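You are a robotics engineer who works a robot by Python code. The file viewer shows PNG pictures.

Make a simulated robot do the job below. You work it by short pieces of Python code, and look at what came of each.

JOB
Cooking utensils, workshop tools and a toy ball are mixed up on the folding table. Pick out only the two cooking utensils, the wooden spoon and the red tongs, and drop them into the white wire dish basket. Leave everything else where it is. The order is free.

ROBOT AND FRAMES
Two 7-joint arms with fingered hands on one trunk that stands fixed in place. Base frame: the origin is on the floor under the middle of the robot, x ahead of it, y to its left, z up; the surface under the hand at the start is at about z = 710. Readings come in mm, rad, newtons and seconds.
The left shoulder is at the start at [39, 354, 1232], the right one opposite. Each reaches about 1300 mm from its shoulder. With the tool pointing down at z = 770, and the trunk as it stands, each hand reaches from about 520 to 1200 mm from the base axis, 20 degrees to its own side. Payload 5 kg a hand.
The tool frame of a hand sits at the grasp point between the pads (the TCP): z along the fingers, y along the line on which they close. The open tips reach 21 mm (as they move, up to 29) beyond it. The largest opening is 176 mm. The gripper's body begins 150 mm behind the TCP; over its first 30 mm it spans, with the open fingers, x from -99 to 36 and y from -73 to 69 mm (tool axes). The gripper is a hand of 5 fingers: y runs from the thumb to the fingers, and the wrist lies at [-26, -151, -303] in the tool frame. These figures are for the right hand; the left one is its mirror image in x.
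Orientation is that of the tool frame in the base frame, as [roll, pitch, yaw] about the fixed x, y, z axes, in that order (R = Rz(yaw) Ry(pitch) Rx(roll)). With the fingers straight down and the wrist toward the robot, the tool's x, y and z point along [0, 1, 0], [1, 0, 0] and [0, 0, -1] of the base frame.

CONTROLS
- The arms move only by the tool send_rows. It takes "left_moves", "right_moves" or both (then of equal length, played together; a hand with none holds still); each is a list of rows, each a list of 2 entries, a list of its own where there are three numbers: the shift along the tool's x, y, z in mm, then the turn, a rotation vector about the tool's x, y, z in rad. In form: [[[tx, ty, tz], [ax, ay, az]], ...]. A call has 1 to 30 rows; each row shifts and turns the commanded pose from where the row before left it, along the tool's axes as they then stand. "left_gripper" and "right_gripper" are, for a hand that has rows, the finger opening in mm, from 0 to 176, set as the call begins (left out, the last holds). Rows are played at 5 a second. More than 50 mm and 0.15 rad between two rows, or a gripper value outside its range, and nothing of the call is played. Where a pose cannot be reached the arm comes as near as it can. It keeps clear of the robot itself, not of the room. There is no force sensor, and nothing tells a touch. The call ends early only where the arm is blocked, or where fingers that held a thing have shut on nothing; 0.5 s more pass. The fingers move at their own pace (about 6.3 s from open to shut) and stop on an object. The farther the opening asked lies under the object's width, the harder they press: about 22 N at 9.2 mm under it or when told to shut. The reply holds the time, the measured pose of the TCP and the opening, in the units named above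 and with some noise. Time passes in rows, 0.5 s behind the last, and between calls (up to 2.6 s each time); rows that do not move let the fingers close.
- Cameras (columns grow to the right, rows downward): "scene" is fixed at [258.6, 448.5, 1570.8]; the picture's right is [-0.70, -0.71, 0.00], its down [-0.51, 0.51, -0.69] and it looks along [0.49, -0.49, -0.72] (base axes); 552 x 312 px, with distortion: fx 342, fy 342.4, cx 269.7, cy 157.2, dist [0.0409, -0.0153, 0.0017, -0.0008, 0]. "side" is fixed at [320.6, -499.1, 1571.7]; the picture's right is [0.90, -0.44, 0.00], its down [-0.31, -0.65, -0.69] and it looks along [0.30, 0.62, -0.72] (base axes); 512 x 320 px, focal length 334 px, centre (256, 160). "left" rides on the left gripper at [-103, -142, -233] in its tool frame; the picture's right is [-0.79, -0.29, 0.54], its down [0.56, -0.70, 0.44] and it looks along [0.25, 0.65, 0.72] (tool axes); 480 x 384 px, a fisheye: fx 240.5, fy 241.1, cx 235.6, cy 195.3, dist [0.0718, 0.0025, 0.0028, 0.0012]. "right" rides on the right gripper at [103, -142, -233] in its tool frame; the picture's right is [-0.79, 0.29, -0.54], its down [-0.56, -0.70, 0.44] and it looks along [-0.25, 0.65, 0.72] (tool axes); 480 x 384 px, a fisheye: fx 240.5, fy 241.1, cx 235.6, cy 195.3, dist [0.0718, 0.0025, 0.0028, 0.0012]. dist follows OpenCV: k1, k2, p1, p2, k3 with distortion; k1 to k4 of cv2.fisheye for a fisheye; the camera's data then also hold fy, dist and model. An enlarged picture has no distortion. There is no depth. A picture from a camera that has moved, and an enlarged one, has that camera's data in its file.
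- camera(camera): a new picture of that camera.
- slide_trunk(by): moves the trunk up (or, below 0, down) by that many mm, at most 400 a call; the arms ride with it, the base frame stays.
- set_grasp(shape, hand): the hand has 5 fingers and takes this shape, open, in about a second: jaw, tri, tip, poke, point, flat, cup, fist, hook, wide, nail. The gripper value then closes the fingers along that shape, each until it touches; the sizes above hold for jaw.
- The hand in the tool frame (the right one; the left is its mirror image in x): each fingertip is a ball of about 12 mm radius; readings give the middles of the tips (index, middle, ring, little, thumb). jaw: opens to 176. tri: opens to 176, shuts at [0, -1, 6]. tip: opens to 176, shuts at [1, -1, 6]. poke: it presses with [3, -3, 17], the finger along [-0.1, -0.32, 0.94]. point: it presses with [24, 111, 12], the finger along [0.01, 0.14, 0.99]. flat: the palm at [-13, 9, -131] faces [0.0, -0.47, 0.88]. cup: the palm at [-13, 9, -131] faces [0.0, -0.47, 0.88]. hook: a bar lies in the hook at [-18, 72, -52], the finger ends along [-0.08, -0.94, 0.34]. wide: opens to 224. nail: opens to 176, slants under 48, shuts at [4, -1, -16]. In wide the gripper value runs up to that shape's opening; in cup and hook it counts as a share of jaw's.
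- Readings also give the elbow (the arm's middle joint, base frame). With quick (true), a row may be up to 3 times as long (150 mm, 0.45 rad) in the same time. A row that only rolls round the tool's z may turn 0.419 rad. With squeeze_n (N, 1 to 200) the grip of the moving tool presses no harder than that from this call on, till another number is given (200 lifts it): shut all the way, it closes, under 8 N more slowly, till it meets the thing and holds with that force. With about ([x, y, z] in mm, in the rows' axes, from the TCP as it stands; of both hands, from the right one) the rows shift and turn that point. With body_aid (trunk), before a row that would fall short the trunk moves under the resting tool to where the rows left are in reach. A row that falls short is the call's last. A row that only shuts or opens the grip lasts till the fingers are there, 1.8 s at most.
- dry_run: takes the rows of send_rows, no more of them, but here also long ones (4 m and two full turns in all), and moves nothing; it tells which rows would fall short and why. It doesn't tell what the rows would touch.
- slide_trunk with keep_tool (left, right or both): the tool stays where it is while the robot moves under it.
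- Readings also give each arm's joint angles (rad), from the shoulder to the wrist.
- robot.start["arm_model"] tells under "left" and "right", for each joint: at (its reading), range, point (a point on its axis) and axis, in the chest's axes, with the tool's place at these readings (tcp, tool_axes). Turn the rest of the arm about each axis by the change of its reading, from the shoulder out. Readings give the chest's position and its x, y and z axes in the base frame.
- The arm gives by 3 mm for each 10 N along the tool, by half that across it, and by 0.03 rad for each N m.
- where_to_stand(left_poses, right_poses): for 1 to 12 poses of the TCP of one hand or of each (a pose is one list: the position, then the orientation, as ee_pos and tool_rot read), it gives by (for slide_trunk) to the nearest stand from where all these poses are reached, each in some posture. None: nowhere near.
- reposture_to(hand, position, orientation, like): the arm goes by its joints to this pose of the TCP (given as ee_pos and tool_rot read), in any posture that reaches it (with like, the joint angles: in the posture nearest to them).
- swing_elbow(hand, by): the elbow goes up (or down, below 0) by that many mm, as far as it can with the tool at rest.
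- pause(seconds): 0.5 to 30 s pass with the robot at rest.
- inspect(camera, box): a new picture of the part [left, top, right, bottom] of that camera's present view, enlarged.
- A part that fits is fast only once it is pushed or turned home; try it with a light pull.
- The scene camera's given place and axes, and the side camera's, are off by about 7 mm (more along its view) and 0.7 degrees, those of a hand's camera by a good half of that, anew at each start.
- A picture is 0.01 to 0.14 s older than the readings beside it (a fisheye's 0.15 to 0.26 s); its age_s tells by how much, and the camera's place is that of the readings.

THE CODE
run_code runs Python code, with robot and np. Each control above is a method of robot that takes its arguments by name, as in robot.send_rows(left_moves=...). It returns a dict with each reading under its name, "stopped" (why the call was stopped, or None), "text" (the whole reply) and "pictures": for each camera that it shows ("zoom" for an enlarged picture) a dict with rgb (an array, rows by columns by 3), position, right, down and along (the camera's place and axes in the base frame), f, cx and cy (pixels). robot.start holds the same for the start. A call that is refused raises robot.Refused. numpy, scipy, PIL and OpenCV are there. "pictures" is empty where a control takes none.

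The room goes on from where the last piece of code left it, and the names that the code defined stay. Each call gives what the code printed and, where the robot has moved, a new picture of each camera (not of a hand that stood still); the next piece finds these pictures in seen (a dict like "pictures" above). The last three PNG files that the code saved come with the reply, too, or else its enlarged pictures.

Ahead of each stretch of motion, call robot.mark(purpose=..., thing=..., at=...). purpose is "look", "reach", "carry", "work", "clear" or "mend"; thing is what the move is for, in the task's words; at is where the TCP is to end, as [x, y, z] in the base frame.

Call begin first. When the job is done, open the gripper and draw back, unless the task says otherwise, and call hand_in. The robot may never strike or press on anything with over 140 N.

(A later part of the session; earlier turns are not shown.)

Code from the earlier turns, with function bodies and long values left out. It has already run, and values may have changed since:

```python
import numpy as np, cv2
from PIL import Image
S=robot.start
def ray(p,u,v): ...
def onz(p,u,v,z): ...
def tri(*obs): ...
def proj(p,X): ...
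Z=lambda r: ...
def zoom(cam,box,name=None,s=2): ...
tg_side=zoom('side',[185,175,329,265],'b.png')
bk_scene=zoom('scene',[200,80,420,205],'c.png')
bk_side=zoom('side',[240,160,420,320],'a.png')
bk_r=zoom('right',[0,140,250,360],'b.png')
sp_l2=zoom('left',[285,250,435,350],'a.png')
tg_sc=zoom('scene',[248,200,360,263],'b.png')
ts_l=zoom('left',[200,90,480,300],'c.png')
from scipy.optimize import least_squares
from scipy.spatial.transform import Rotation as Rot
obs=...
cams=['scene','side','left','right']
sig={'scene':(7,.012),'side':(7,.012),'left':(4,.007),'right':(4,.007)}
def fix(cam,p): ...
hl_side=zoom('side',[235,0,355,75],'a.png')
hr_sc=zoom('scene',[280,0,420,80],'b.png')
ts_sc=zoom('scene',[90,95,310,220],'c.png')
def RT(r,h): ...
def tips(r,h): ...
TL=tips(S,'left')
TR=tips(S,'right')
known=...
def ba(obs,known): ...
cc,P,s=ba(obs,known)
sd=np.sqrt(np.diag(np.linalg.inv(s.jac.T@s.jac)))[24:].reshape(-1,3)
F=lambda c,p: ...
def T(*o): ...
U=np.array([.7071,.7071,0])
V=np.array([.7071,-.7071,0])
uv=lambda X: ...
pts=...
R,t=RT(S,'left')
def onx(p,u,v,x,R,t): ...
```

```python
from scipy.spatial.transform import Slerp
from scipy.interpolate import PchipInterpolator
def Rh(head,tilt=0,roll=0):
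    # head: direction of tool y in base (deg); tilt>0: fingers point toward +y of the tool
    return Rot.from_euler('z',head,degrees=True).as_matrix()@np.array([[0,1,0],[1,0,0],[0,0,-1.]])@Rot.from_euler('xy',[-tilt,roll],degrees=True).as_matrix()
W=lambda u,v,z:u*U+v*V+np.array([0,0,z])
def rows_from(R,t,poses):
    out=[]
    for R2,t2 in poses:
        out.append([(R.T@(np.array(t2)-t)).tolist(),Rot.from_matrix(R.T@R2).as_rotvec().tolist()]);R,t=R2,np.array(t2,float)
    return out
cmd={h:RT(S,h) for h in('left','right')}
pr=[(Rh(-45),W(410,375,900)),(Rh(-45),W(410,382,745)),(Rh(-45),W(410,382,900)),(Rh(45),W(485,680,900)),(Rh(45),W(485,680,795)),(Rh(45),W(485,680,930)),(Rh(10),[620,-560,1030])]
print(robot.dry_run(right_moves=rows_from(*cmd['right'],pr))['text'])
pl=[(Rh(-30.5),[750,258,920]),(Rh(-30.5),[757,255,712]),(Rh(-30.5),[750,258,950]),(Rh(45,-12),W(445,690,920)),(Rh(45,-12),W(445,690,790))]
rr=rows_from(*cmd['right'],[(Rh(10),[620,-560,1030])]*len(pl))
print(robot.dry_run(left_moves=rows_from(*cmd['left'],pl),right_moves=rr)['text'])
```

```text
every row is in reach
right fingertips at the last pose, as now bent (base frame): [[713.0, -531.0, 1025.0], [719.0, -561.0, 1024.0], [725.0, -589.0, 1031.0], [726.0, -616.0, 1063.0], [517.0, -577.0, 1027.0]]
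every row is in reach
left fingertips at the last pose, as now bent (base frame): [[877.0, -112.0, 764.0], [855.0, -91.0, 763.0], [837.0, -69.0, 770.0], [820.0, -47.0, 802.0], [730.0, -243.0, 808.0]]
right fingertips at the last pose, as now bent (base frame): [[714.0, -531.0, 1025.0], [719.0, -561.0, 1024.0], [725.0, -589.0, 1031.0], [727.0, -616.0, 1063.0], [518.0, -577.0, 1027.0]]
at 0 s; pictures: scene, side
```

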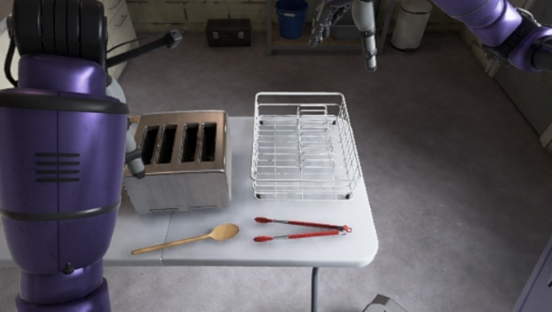

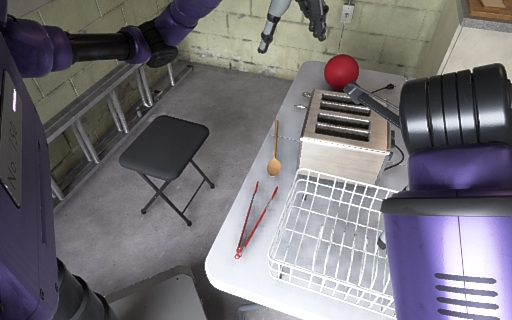

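```python
def path(h,wps,n,rw=250.):
    R0,t0=cmd[h]
    Rs=[R0]+[w[0] for w in wps];ts=np.array([t0]+[w[1] for w in wps],float)
    rv=np.array([Rot.from_matrix(R0.T@R).as_rotvec() for R in Rs])
    q=np.c_[ts,rv*rw];s=np.r_[0,np.cumsum(np.linalg.norm(np.diff(q,axis=0),axis=1))]
    f=PchipInterpolator(s,q)
    k=np.arange(n)+.5;ramp=min(3.,n/2);w=np.minimum(1,np.minimum(k,n-k)/ramp);a=np.cumsum(w)/w.sum()*s[-1]
    return [(R0@Rot.from_rotvec(x[3:]/rw).as_matrix(),x[:3]) for x in f(a)]
def go(h,wps,n,grip=None,dry=False,**kw):
    ps=path(h,wps,n);rows=rows_from(*cmd[h],ps)
    print('max step',max(np.linalg.norm(r[0]) for r in rows).round(1),max(np.linalg.norm(r[1]) for r in rows).round(3))
    if dry: return robot.dry_run(**{h+'_moves':rows})
    a={h+'_moves':rows};a.update(kw)
    if grip is not None:a[h+'_gripper']=grip
    r=robot.send_rows(**a)
    cmd[h]=ps[-1] if not r['stopped'] else RT(r,h)
    print(r['text']);print('aim',ps[-1][1])
    return r
robot.mark(purpose='reach',thing='red tongs',at=W(410,382,745).round(0).tolist())
r=robot.set_grasp(shape='tip',hand='right');print(r['right_fingertips'])
r=go('right',[(Rh(-45),W(410,378,880))],19,grip=66)
r_h=r
h1=zoom('right',[60,150,330,384],'a.png')
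h2=zoom('side',[170,130,350,270],'b.png')
h3=zoom('scene',[220,130,420,260],'c.png')
```

```text
[[0.2, 99.7, 5.6], [-15.8, -4.9, -73.7], [-44.5, -13.5, -93.0], [-63.9, -15.5, -96.2], [0.0, -100.2, 4.8]]
max step 27.7 0.049
time_s: 6.0
left_ee_pos: [839.0, 330.4, 1085.8]
left_tool_rot: [-3.14, -0.002, 1.572]
left_grip_width: 175.6
left_shape: jaw
left_fingertips: [[-11.1, 101.1, 6.6], [18.5, 100.8, 7.4], [47.7, 101.2, -0.5], [75.1, 98.4, -32.4], [-0.5, -100.4, 3.5]]
left_joint angles: [1.164, 0.487, -0.468, 1.81, 0.656, -1.946, 0.564]
left_elbow: [450.7, 574.0, 1056.6]
right_ee_pos: [551.8, 23.3, 881.2]
right_tool_rot: [3.14, 0.003, 0.789]
right_grip_width: 63.0
right_shape: tip
right_fingertips: [[0.4, 44.8, 6.8], [-16.0, -6.9, -82.1], [-42.6, -12.1, -95.8], [-63.7, -14.7, -108.5], [0.2, -47.0, 5.0]]
right_joint angles: [1.878, -0.014, -1.836, 1.958, 1.414, -1.836, 2.716]
right_elbow: [527.6, -312.0, 1335.3]
right joints allow a turn about the tool's z of: [0.349, -2.094]
trunk travel left (down, up): [-391.0, 410.0]
chest position: [36.1, 0.6, 1233.4]
chest axes: [[0.996, -0.0001, -0.0894], [0.0001, 1.0, 0.0], [0.0894, 0.0, 0.996]]
aim [557.195  22.627 880.   ]
at 6 s; pictures: scene, right, side, a.png, b.png, c.png
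```

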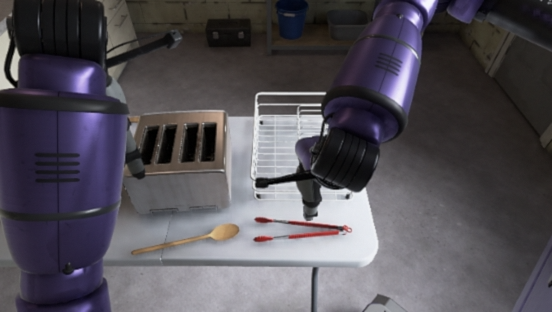

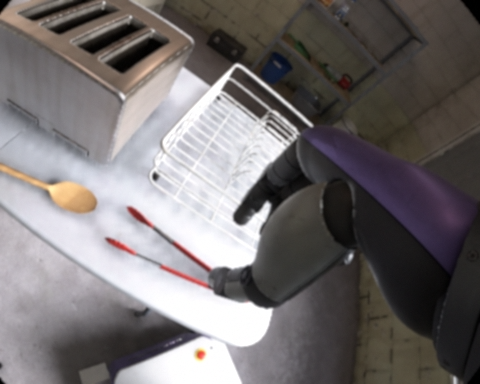

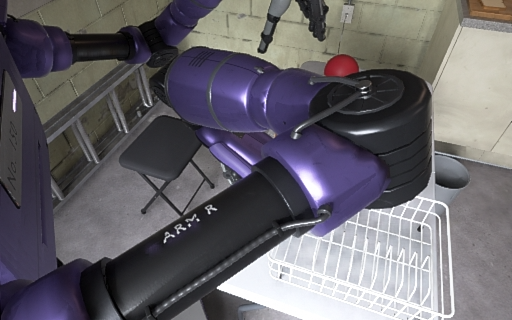

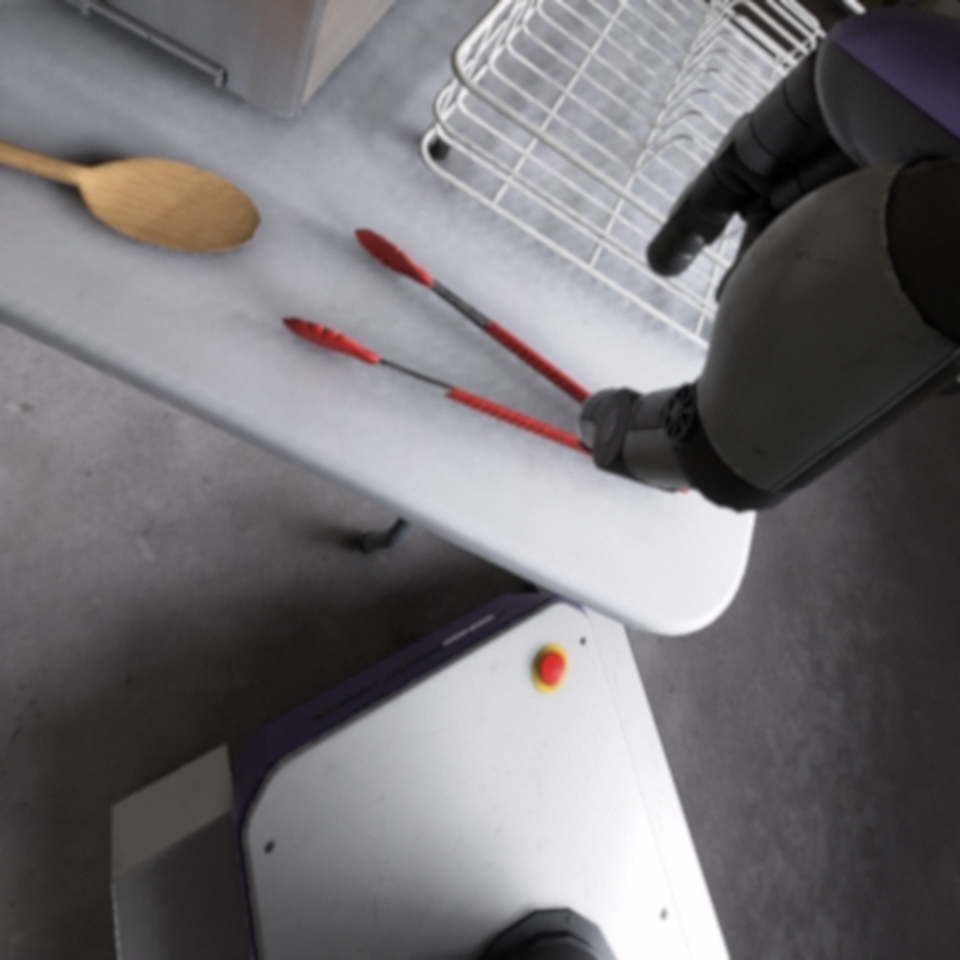

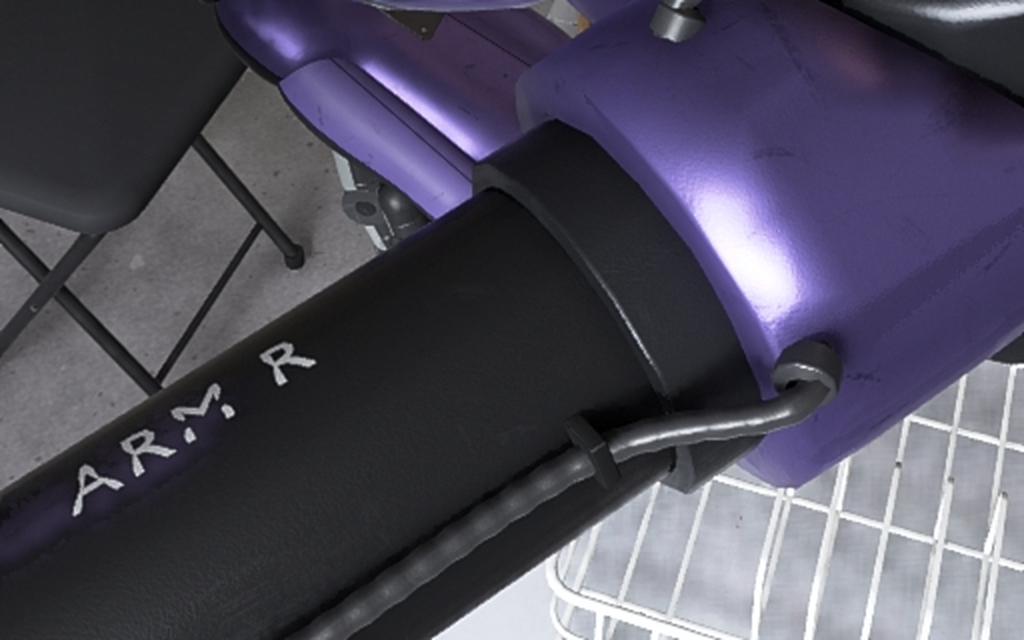

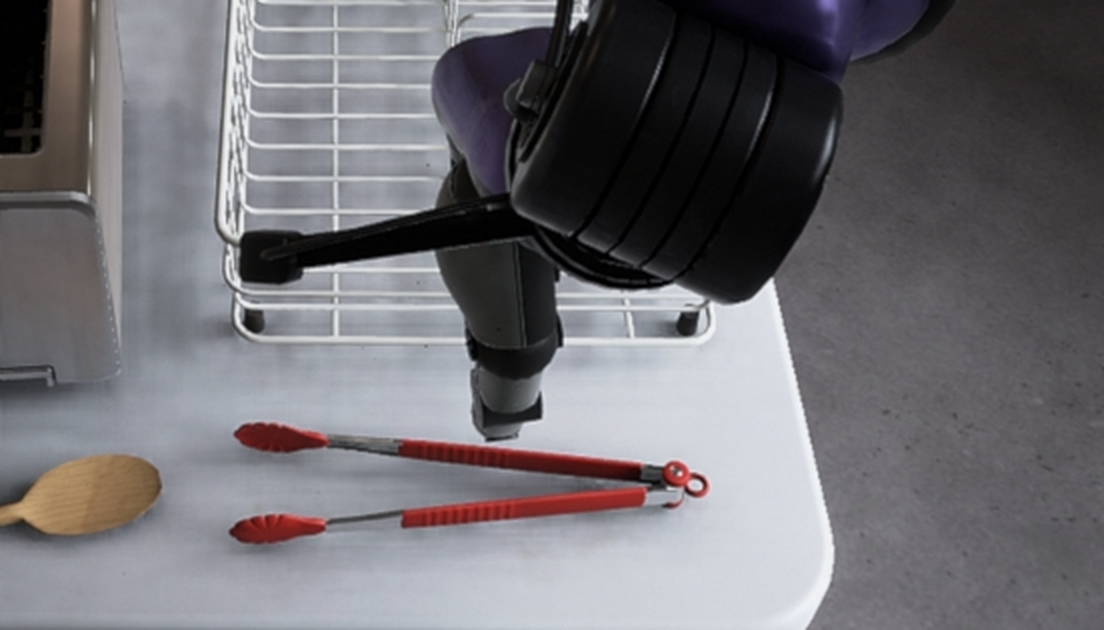

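```python
c=robot.camera(camera='right');print(c['text'],c.keys())
print(h1['position'],c['pictures']['right']['position'])
R1,t1=RT(r_h,'right');print(t1+R1@np.array([103,-142,-233]))
R0r,t0r=RT(S,'right');print(R0r.T@(S['pictures']['right']['position']-t0r),R1.T@(h1['position']-t1))
def fixh(h,p,Rnow):
    i=cams.index(h);D=Rnow@RT(S,h)[0].T
    R=Rot.from_rotvec(D@cc[i,3:]).as_matrix();q=dict(p);q['position']=p['position']+D@cc[i,:3]
    for k in('right','down','along'):q[k]=R@p[k]
    return q
new={'sp_neck':(80,178),'sp_tip':(260,216),'tg_tipfar':(356,232),'tg_tipnear':(283,321),'tg_hdfar':(432,283),'tg_hdnear':(380,361),'tg_slfar':(488,324),'tg_slnear':(451,392),'ft_nl':(439,152),'ts_tray_r':(224,72)}
q=fixh('right',h1,R1)
for n,(a,b) in new.items(): print(n,uv(onz(q,a,b,P[n][2])),uv(P[n]),uv(onz(h1,a,b,P[n][2])))
print(proj(q,tips(r_h,'right')),proj(h1,tips(r_h,'right')))
```

```text
taken dict_keys(['stopped', 'text', 'taken', 'pictures'])
[ 525.   196.9 1113. ] [ 525.   196.9 1113. ]
[ 523.827  197.197 1113.664]
[ 103.31  -143.924 -231.818] [ 103.617 -140.96  -232.337]
sp_neck [673.9 361.6 724.8] [672.2 366.2 724.8] [670.1 365.4 724.8]
sp_tip [597.8 393.1 723.4] [591.8 385.9 723.4] [594.6 396.9 723.4]
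tg_tipfar [549.8 412.  730.5] [549.6 414.7 730.5] [546.8 415.8 730.5]
tg_tipnear [549.9 345.4 731.1] [550.2 348.  731.1] [546.9 349.3 731.1]
tg_hdfar [494.5 408.9 730.5] [493.7 411.8 730.5] [491.7 412.8 730.5]
tg_hdnear [494.7 351.9 729.8] [494.  354.5 729.8] [491.9 355.9 729.8]
tg_slfar [450.9 403.2 733.3] [450.2 406.4 733.3] [448.3 407.1 733.3]
tg_slnear [450.6 354.6 734. ] [450.3 358.1 734. ] [448.  358.6 734. ]
ft_nl [541.7 506.8 715. ] [541.2 506.9 715. ] [538.7 510.6 715. ]
ts_tray_r [662.3 447.  748.3] [661.7 450.  748.3] [658.8 450.4 748.3]
[[669.47  260.648]
 [800.735 302.461]
 [880.852 340.233]
 [952.426 366.662]
 [612.652 427.695]] [[664.88  263.531]
 [797.576 306.979]
 [878.829 345.514]
 [951.414 372.503]
 [606.61  433.627]]
at 6 s; pictures: none, as the robot has not moved
```

```python
h4=zoom('right',[200,115,340,255],'a.png')
im=(255*(h4['rgb']/255.)**0.55).astype(np.uint8).copy()
q=fixh('right',h4,R1)
for y in range(20,101,20):
    for z in range(-120,21,20):
        a=proj(q,t1+R1@np.array([3,y,z]))[0]
        cv2.circle(im,tuple(int(x) for x in a),3,(255,255,0),-1);cv2.putText(im,f'{y},{z}',tuple(int(x) for x in a),0,.35,(0,255,0))
Image.fromarray(im).save('a.png')
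```

```text
at 6 s; pictures: a.png
```

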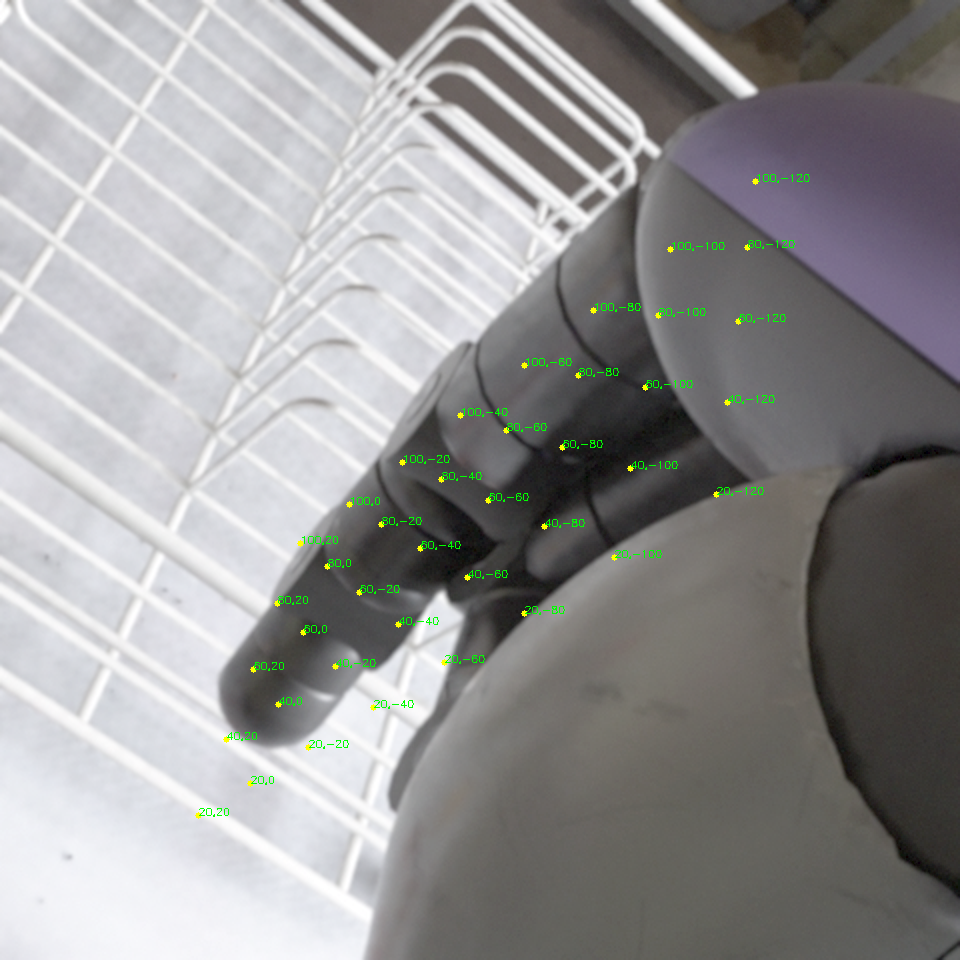

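```python
cmd['right']=(Rh(-45),t1)
wp=[(Rh(-45,3),W(412,381,739))]
d=go('right',wp,9,dry=True);print(d['text'])
if 'every row is in reach' in d['text']:
    r=go('right',wp,9);print(uv(np.array(r['right_ee_pos'])),[uv(x) for x in tips(r,'right')[[0,4]]])
    h1=zoom('right',[100,140,320,340],'a.png')
    h3=zoom('scene',[240,175,380,255],'c.png')
```

```text
max step 23.7 0.009
every row is in reach
right fingertips at the last pose, as now bent (base frame): [[595.0, -11.0, 733.0], [543.0, 18.0, 820.0], [520.0, 3.0, 833.0], [503.0, -9.0, 845.0], [530.0, 54.0, 730.0]]
max step 23.7 0.009
time_s: 8.2
left_ee_pos: [839.2, 330.3, 1085.5]
left_tool_rot: [-3.14, -0.002, 1.572]
left_grip_width: 175.6
left_shape: jaw
left_fingertips: [[-11.1, 101.1, 6.6], [18.5, 100.8, 7.4], [47.7, 101.2, -0.5], [75.1, 98.4, -32.4], [-0.5, -100.4, 3.5]]
left_joint angles: [1.164, 0.487, -0.468, 1.812, 0.654, -1.948, 0.564]
left_elbow: [452.4, 573.5, 1050.0]
right_ee_pos: [562.3, 20.9, 738.2]
right_tool_rot: [3.092, 0.004, 0.789]
right_grip_width: 63.0
right_shape: tip
right_fingertips: [[0.4, 44.8, 6.8], [-16.0, -6.9, -82.1], [-42.6, -12.1, -95.8], [-63.7, -14.7, -108.5], [0.2, -47.0, 5.0]]
right_joint angles: [1.55, -0.03, -1.895, 1.859, 1.084, -1.937, 2.7]
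right_elbow: [531.7, -307.0, 1171.2]
right joints allow a turn about the tool's z of: [0.349, -4.887]
trunk travel left (down, up): [-391.0, 410.0]
chest position: [36.4, 0.5, 1233.3]
chest axes: [[0.996, -0.0001, -0.0897], [0.0001, 1.0, 0.0], [0.0897, 0.0, 0.996]]
aim [560.73  21.92 739.  ]
[412.4 382.8 738.2] [array([412.9, 427.9, 733.6]), array([412.4, 336.1, 730.9])]
at 8 s; pictures: scene, right, side, a.png, c.png
```

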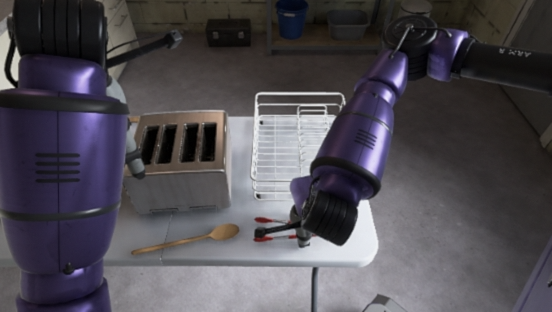

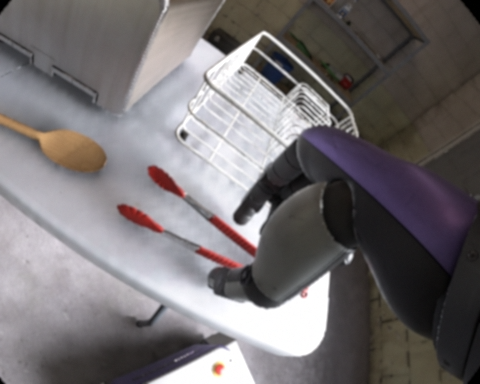

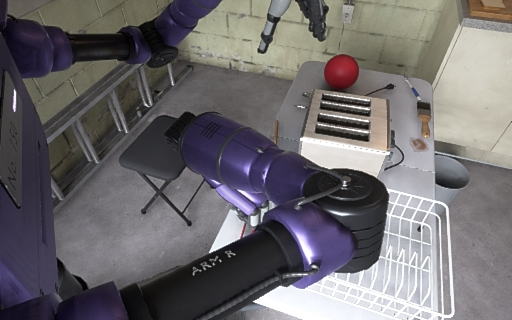

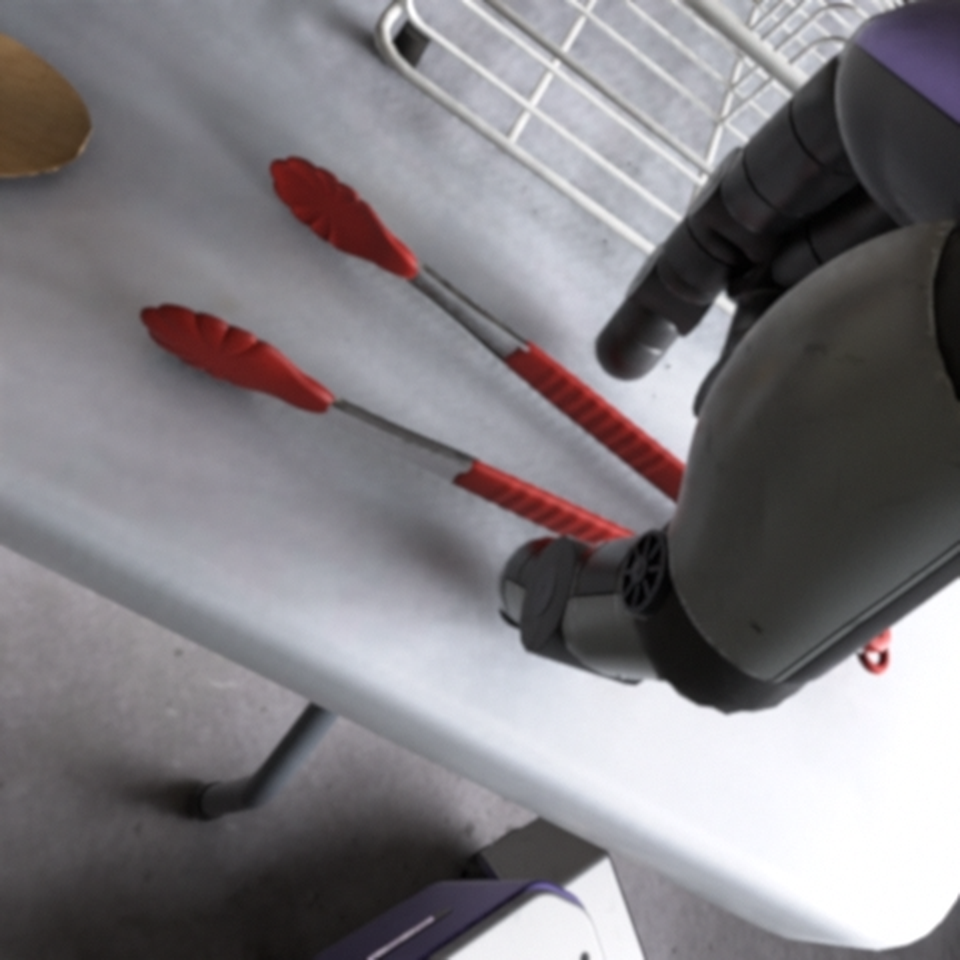

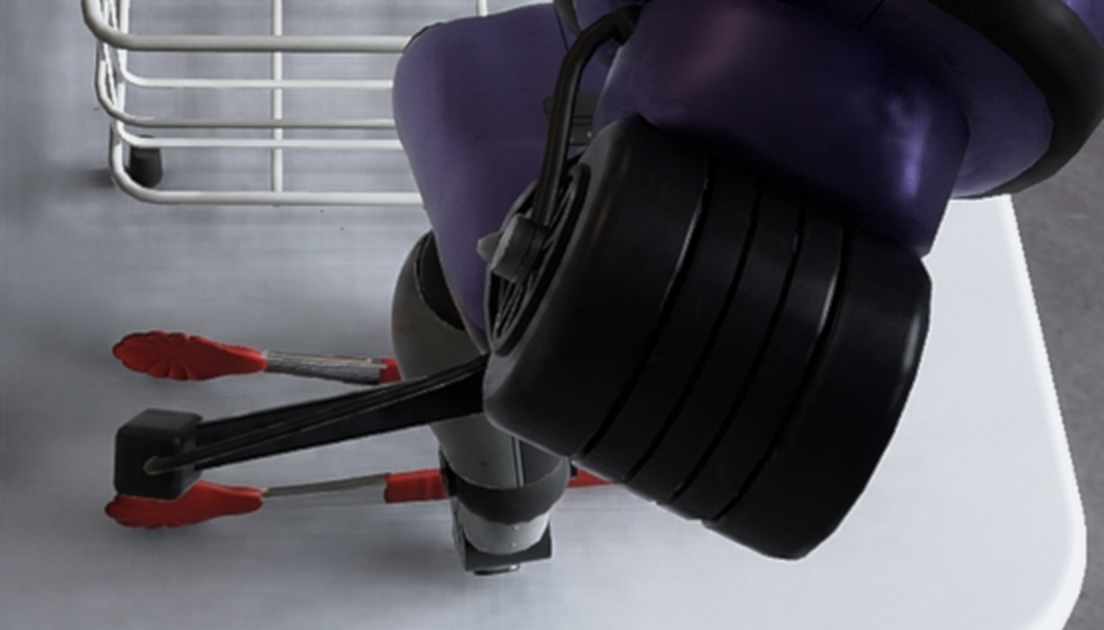

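```python
R2,t2=RT(r,'right');q2=fixh('right',h1,R2)
new2={'tg_tipfar':(272,164),'tg_tipnear':(140,313),'tg_hdfar':(417,271),'tg_hdnear':(331,404),'tg_slfar':(517,353),'tg_slnear':(466,472),'tg_ring':(875,660)}
for n,(a,b) in new2.items():
    o=[(fix(x[0],x[1]),x[2],x[3]) for x in obs[n]]
    X=tri((q2,a,b),(q2,a,b),(q2,a,b),*o)
    print(n,uv(X[0]),X[1],uv(onz(q2,a,b,P[n][2])),uv(P[n]))
sp_r=zoom('right',[0,80,140,200],'a.png');sp_r=fixh('right',sp_r,R2)
print(proj(sp_r,[P['sp_neck'],P['sp_tip']]))
```

```text
tg_tipfar [550.7 414.4 728.1] [1.2, 1.2, 1.2, 2.5, 1.3, 1.3, 1.7] [551.  411.2 730.5] [549.6 414.7 730.5]
tg_tipnear [551.1 347.  729.1] [1.2, 1.2, 1.2, 2.5, 0.3, 1.5] [551.2 344.7 731.1] [550.2 348.  731.1]
tg_hdfar [494.3 411.2 727.9] [1.2, 1.2, 1.2, 1.8, 1.4, 1.9, 1.2] [495.  407.7 730.5] [493.7 411.8 730.5]
tg_hdnear [495.3 353.7 727.4] [1.3, 1.3, 1.3, 2.0, 0.2, 2.4] [496.4 351.3 729.8] [494.  354.5 729.8]
tg_slfar [451.1 405.3 729.2] [1.9, 1.9, 1.9, 2.0, 2.2, 4.1, 0.9] [453.2 400.  733.3] [450.2 406.4 733.3]
tg_slnear [451.  356.8 730.2] [1.9, 1.9, 1.9, 1.6, 2.4, 3.9] [452.8 352.6 734. ] [450.3 358.1 734. ]
tg_ring [276.7 379.8 726.3] [1.9, 1.9, 1.9, 4.2, 1.6] [280.2 375.7 729.3] [276.6 382.3 729.3]
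[[426.546 506.668]
 [804.076 665.83 ]]
at 8 s; pictures: a.png
```

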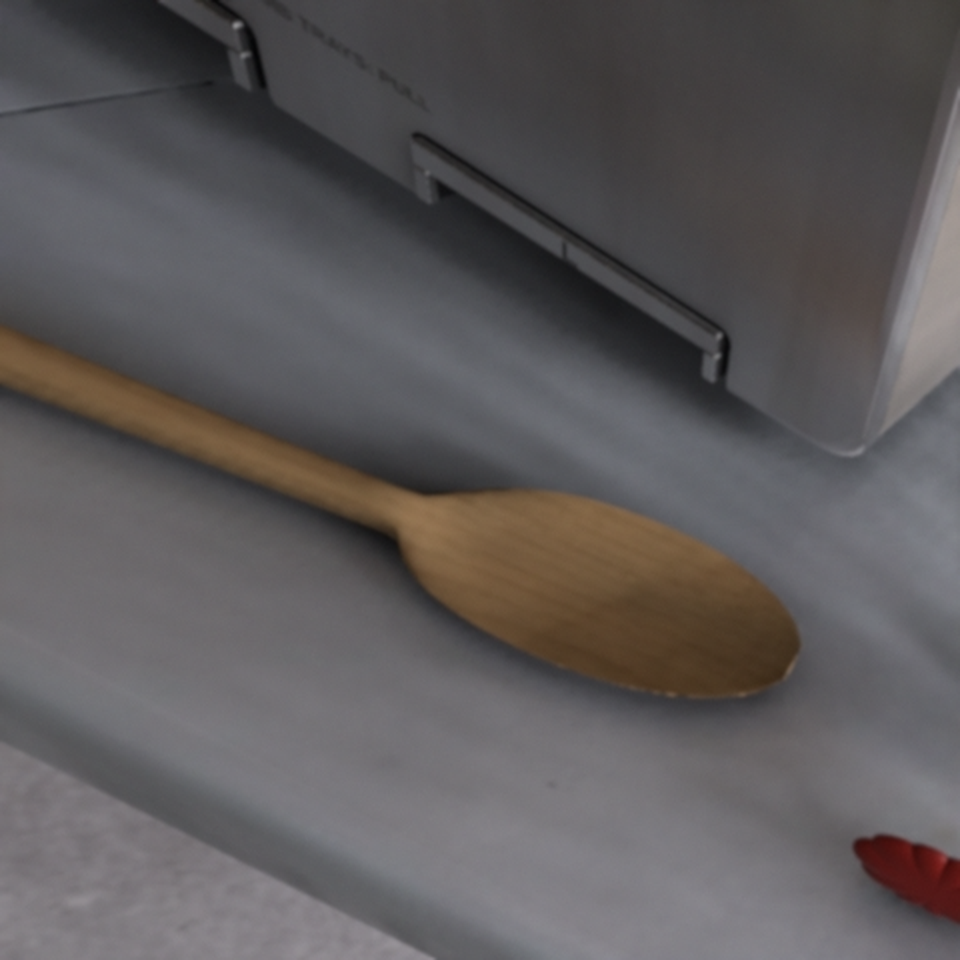

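```python
Rc,tc=cmd['right']
ps=[(Rh(-45,2),tc+np.array([0,0,-4.5])-1*V)]*8
r=robot.send_rows(right_moves=rows_from(Rc,tc,ps),right_gripper=0,squeeze_n=18);cmd['right']=ps[-1]
print(r['text'])
h1=zoom('right',[100,140,320,340],'a.png')
```

```text
time_s: 10.3
left_ee_pos: [839.2, 330.5, 1085.7]
left_tool_rot: [-3.14, -0.002, 1.572]
left_grip_width: 175.6
left_shape: jaw
left_fingertips: [[-11.1, 101.1, 6.6], [18.5, 100.8, 7.4], [47.7, 101.2, -0.5], [75.1, 98.4, -32.4], [-0.5, -100.4, 3.5]]
left_joint angles: [1.164, 0.487, -0.468, 1.812, 0.654, -1.948, 0.564]
left_elbow: [452.4, 573.5, 1050.0]
right_ee_pos: [561.8, 21.6, 732.9]
right_tool_rot: [3.109, 0.003, 0.788]
right_grip_width: 29.1
right_shape: tip
right_fingertips: [[1.7, 14.8, 3.9], [-15.1, -7.6, -96.7], [-42.6, -12.1, -108.0], [-64.0, -11.4, -118.5], [0.6, -19.4, 2.2]]
right_joint angles: [1.543, -0.019, -1.894, 1.859, 1.079, -1.922, 2.695]
right_elbow: [533.7, -309.4, 1169.9]
right joints allow a turn about the tool's z of: [0.349, -4.712]
trunk travel left (down, up): [-391.0, 410.0]
chest position: [36.3, 0.7, 1233.3]
chest axes: [[0.996, -0.0001, -0.0896], [0.0001, 1.0, -0.0001], [0.0896, 0.0001, 0.996]]
at 10 s; pictures: scene, right, side, a.png
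```

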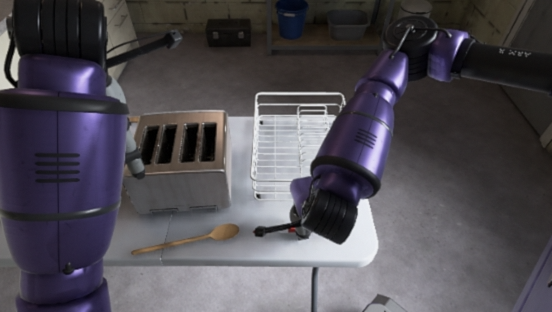

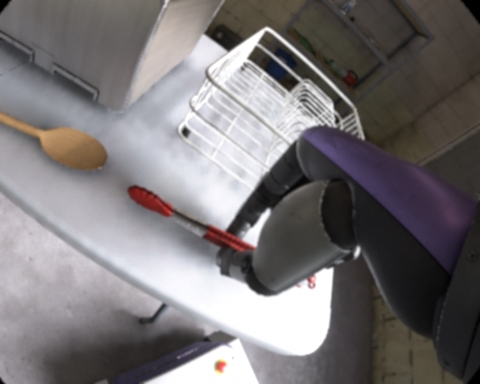

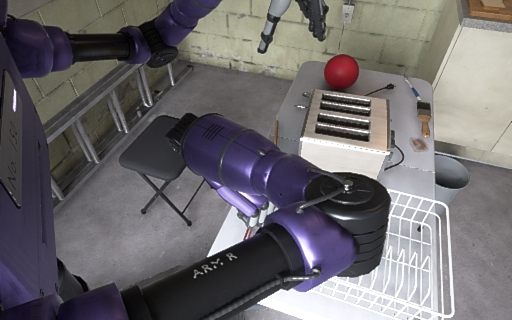

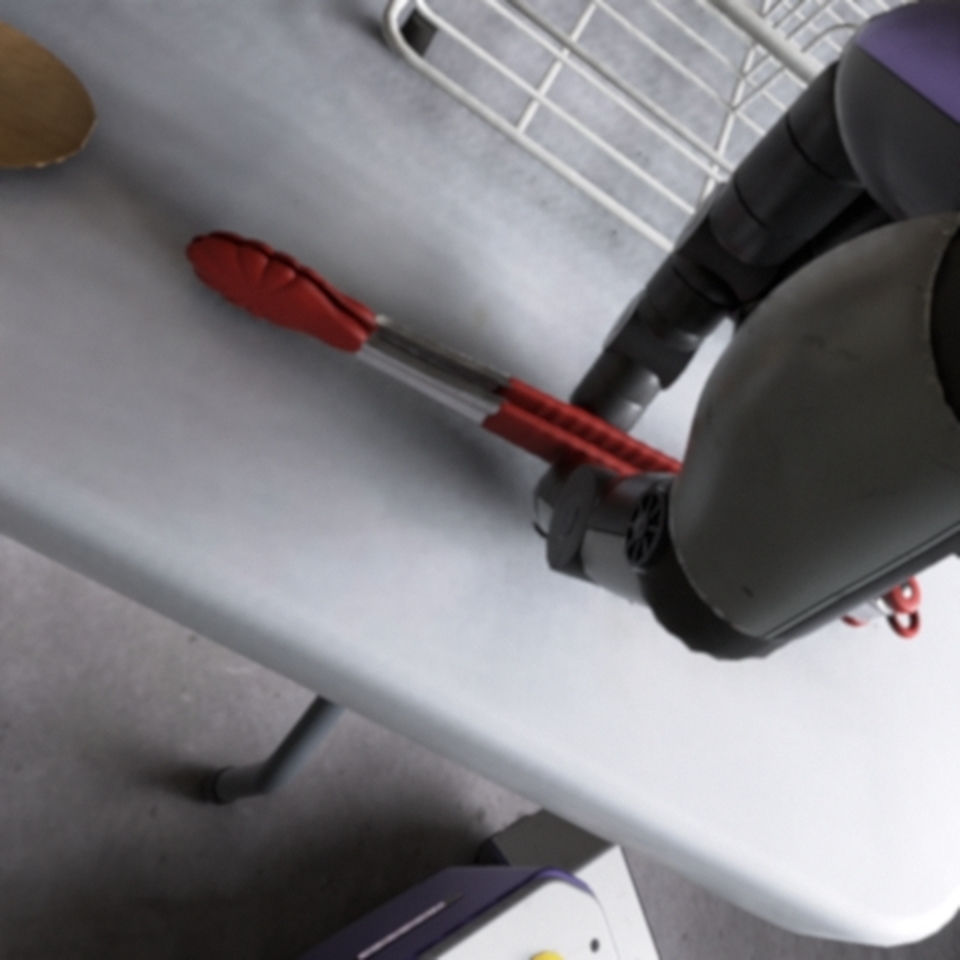

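```python
robot.mark(purpose='carry',thing='red tongs',at=W(480,680,785).round(0).tolist())
Rc,tc=cmd['right']
r=go('right',[(Rc,tc+np.array([0,0,150]))],10)
h1=zoom('right',[100,140,330,340],'a.png')
h3=zoom('scene',[220,150,400,260],'c.png')
```

```text
max step 21.4 0.0
time_s: 12.8
left_ee_pos: [839.4, 330.5, 1085.4]
left_tool_rot: [-3.14, -0.002, 1.572]
left_grip_width: 175.6
left_shape: jaw
left_fingertips: [[-11.1, 101.1, 6.6], [18.5, 100.8, 7.4], [47.7, 101.2, -0.5], [75.1, 98.4, -32.4], [-0.5, -100.4, 3.5]]
left_joint angles: [1.166, 0.487, -0.469, 1.81, 0.656, -1.946, 0.565]
left_elbow: [452.4, 573.5, 1050.0]
right_ee_pos: [561.6, 22.4, 884.5]
right_tool_rot: [3.106, 0.001, 0.787]
right_grip_width: 13.0
right_shape: tip
right_fingertips: [[3.1, 14.1, 6.8], [-14.7, -4.0, -103.0], [-44.3, -6.4, -114.5], [-65.0, -9.5, -124.2], [0.7, -18.4, 4.2]]
right_joint angles: [1.892, -0.031, -1.852, 1.943, 1.41, -1.845, 2.714]
right_elbow: [523.5, -302.2, 1340.8]
right joints allow a turn about the tool's z of: [0.349, -2.094]
trunk travel left (down, up): [-391.0, 410.0]
chest position: [37.4, -0.1, 1231.3]
chest axes: [[0.996, -0.0001, -0.0899], [0.0001, 1.0, -0.0001], [0.0899, 0.0001, 0.996]]
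aim [560.023  22.627 884.5  ]
at 13 s; pictures: scene, right, side, a.png, c.png
```

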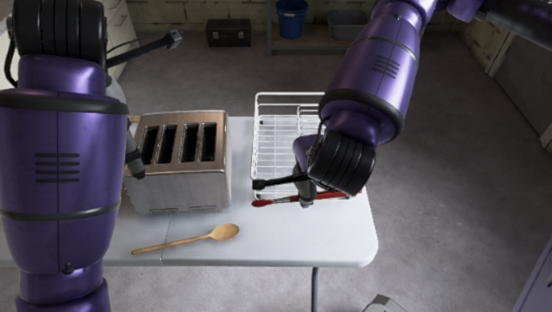

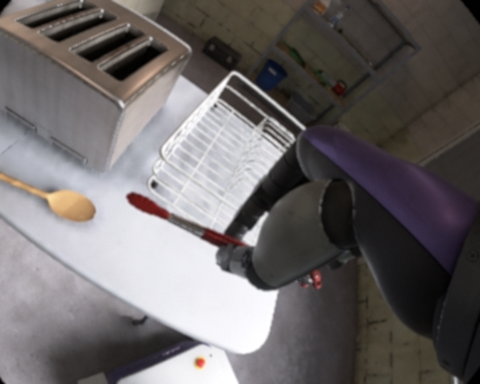

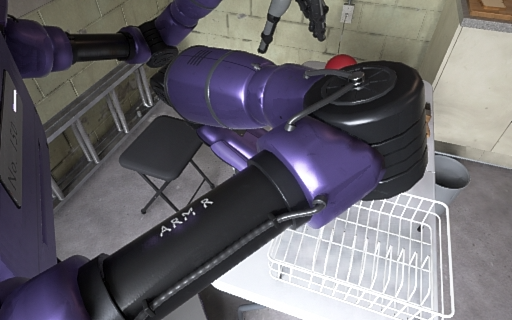

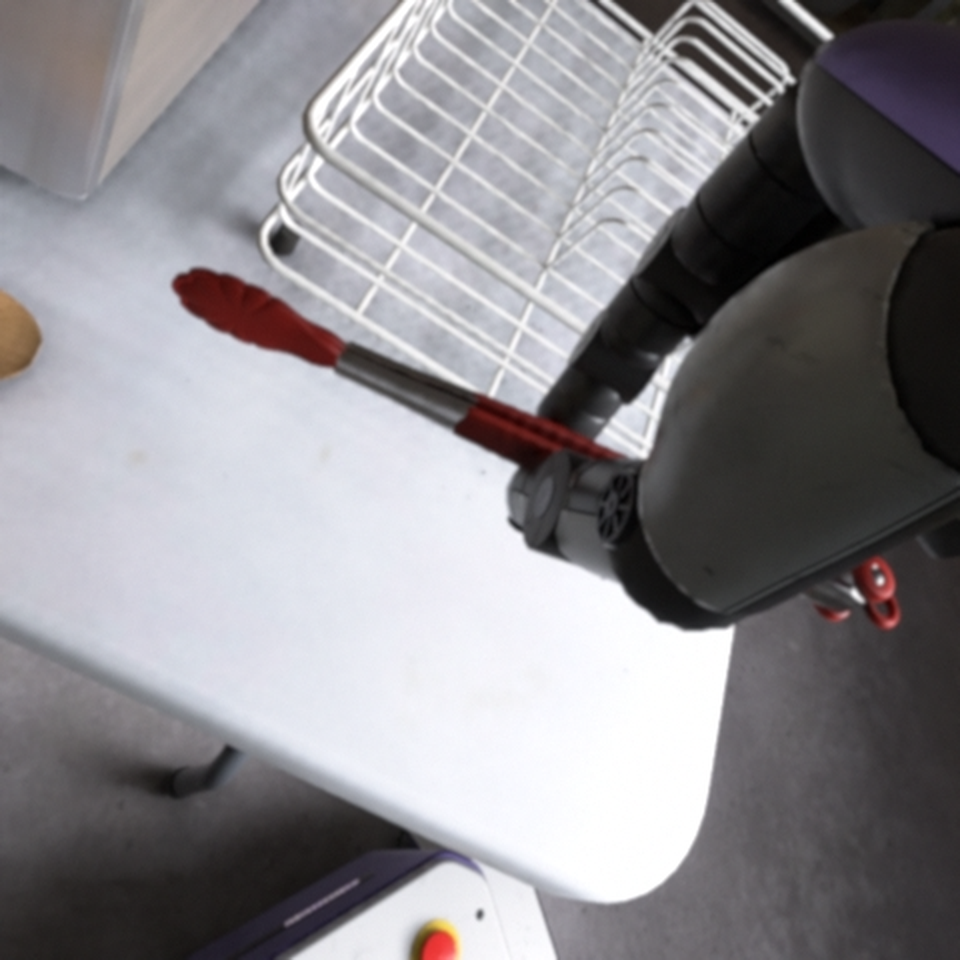

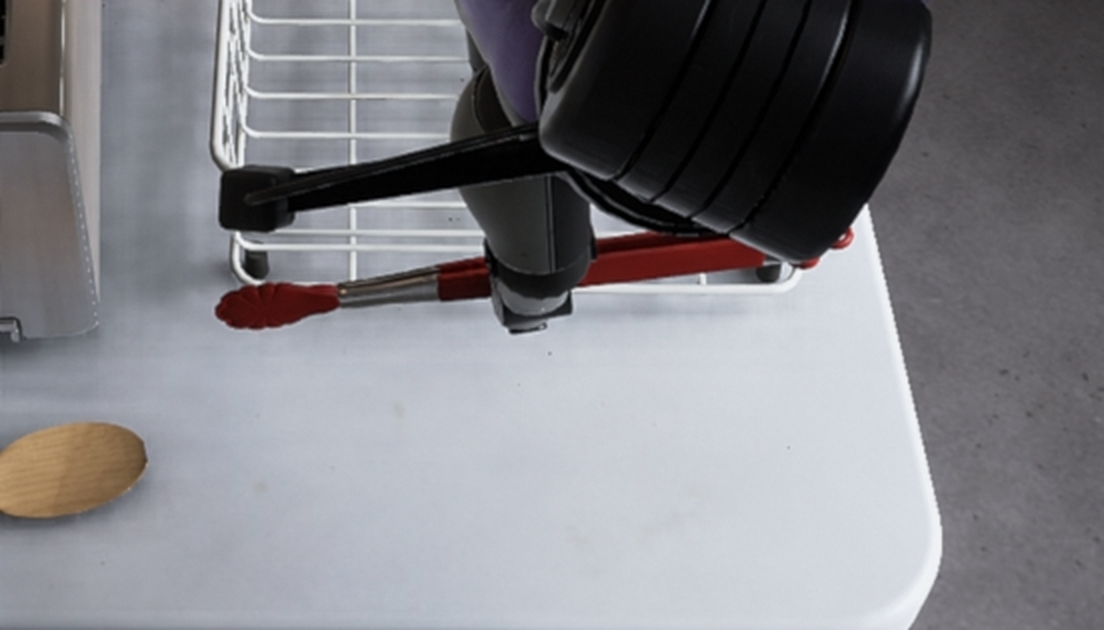

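```python
R2,t2=RT(r,'right');q2=fixh('right',h1,R2);q3=fix('scene',h3)
th={}
for n,a,b in [('tip',(173,285),(216,311)),('hd',(340,355),(339,296)),('sl',(464,420),(439,287)),('ring',(884,611),(838,234))]:
    X,e=tri((q2,*a),(q3,*b));th[n]=R2.T@(X-t2);print(n,uv(X),e,th[n])
```

```text
tip [548.1 351.7 892.3] [0.8, 0.8] [135.238 -29.039  -8.974]
hd [497.6 368.5 879.9] [1.4, 1.4] [ 84.666 -12.816   4.062]
sl [453.3 372.7 880.3] [1.5, 1.5] [40.394 -8.634  3.855]
ring [278.5 389.3 896.8] [1.9, 1.9] [-134.517    8.274  -11.879]
at 13 s; pictures: none, as the robot has not moved
```

```python
cmd['right']=(cmd['right'][0],t2)
wp=[(Rh(-3,4),W(448,535,908)),(Rh(38,6),W(480,685,872))]
d=go('right',wp,20,dry=True);print(d['text'])
if 'every row is in reach' in d['text']:
    r=go('right',wp,20);print(uv(np.array(r['right_ee_pos'])))
    h1=zoom('right',[80,110,350,370],'a.png')
    h2=zoom('side',[250,150,450,310],'b.png')
    h3=zoom('scene',[200,80,420,205],'c.png')
```

```text
max step 19.2 0.086
every row is in reach
right fingertips at the last pose, as now bent (base frame): [[834.0, -134.0, 866.0], [822.0, -166.0, 973.0], [836.0, -191.0, 985.0], [847.0, -209.0, 993.0], [810.0, -155.0, 865.0]]
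max step 19.2 0.086
time_s: 17.6
left_ee_pos: [839.3, 330.4, 1085.6]
left_tool_rot: [-3.14, -0.002, 1.572]
left_grip_width: 175.6
left_shape: jaw
left_fingertips: [[-11.1, 101.1, 6.6], [18.5, 100.8, 7.4], [47.7, 101.2, -0.5], [75.1, 98.4, -32.4], [-0.5, -100.4, 3.5]]
left_joint angles: [1.162, 0.487, -0.469, 1.812, 0.654, -1.944, 0.565]
left_elbow: [451.7, 575.3, 1053.4]
right_ee_pos: [824.0, -144.6, 871.0]
right_tool_rot: [3.038, 0.001, 2.237]
right_grip_width: 12.8
right_shape: tip
right_fingertips: [[3.1, 14.1, 6.8], [-14.7, -4.0, -103.0], [-44.3, -6.4, -114.5], [-65.0, -9.5, -124.2], [0.7, -18.4, 4.2]]
right_joint angles: [1.958, 0.649, -2.128, 1.813, 1.164, -0.518, 0.801]
right_elbow: [441.2, -632.2, 1343.9]
right joints allow a turn about the tool's z of: [2.618, 0.0]
trunk travel left (down, up): [-391.0, 410.0]
chest position: [37.7, 0.0, 1234.5]
chest axes: [[0.996, 0.0, -0.0892], [0.0, 1.0, 0.0], [0.0892, 0.0, 0.996]]
aim [ 823.771 -144.956  872.   ]
[480.4 684.9 871. ]
at 18 s; pictures: scene, right, side, a.png, b.png, c.png
```

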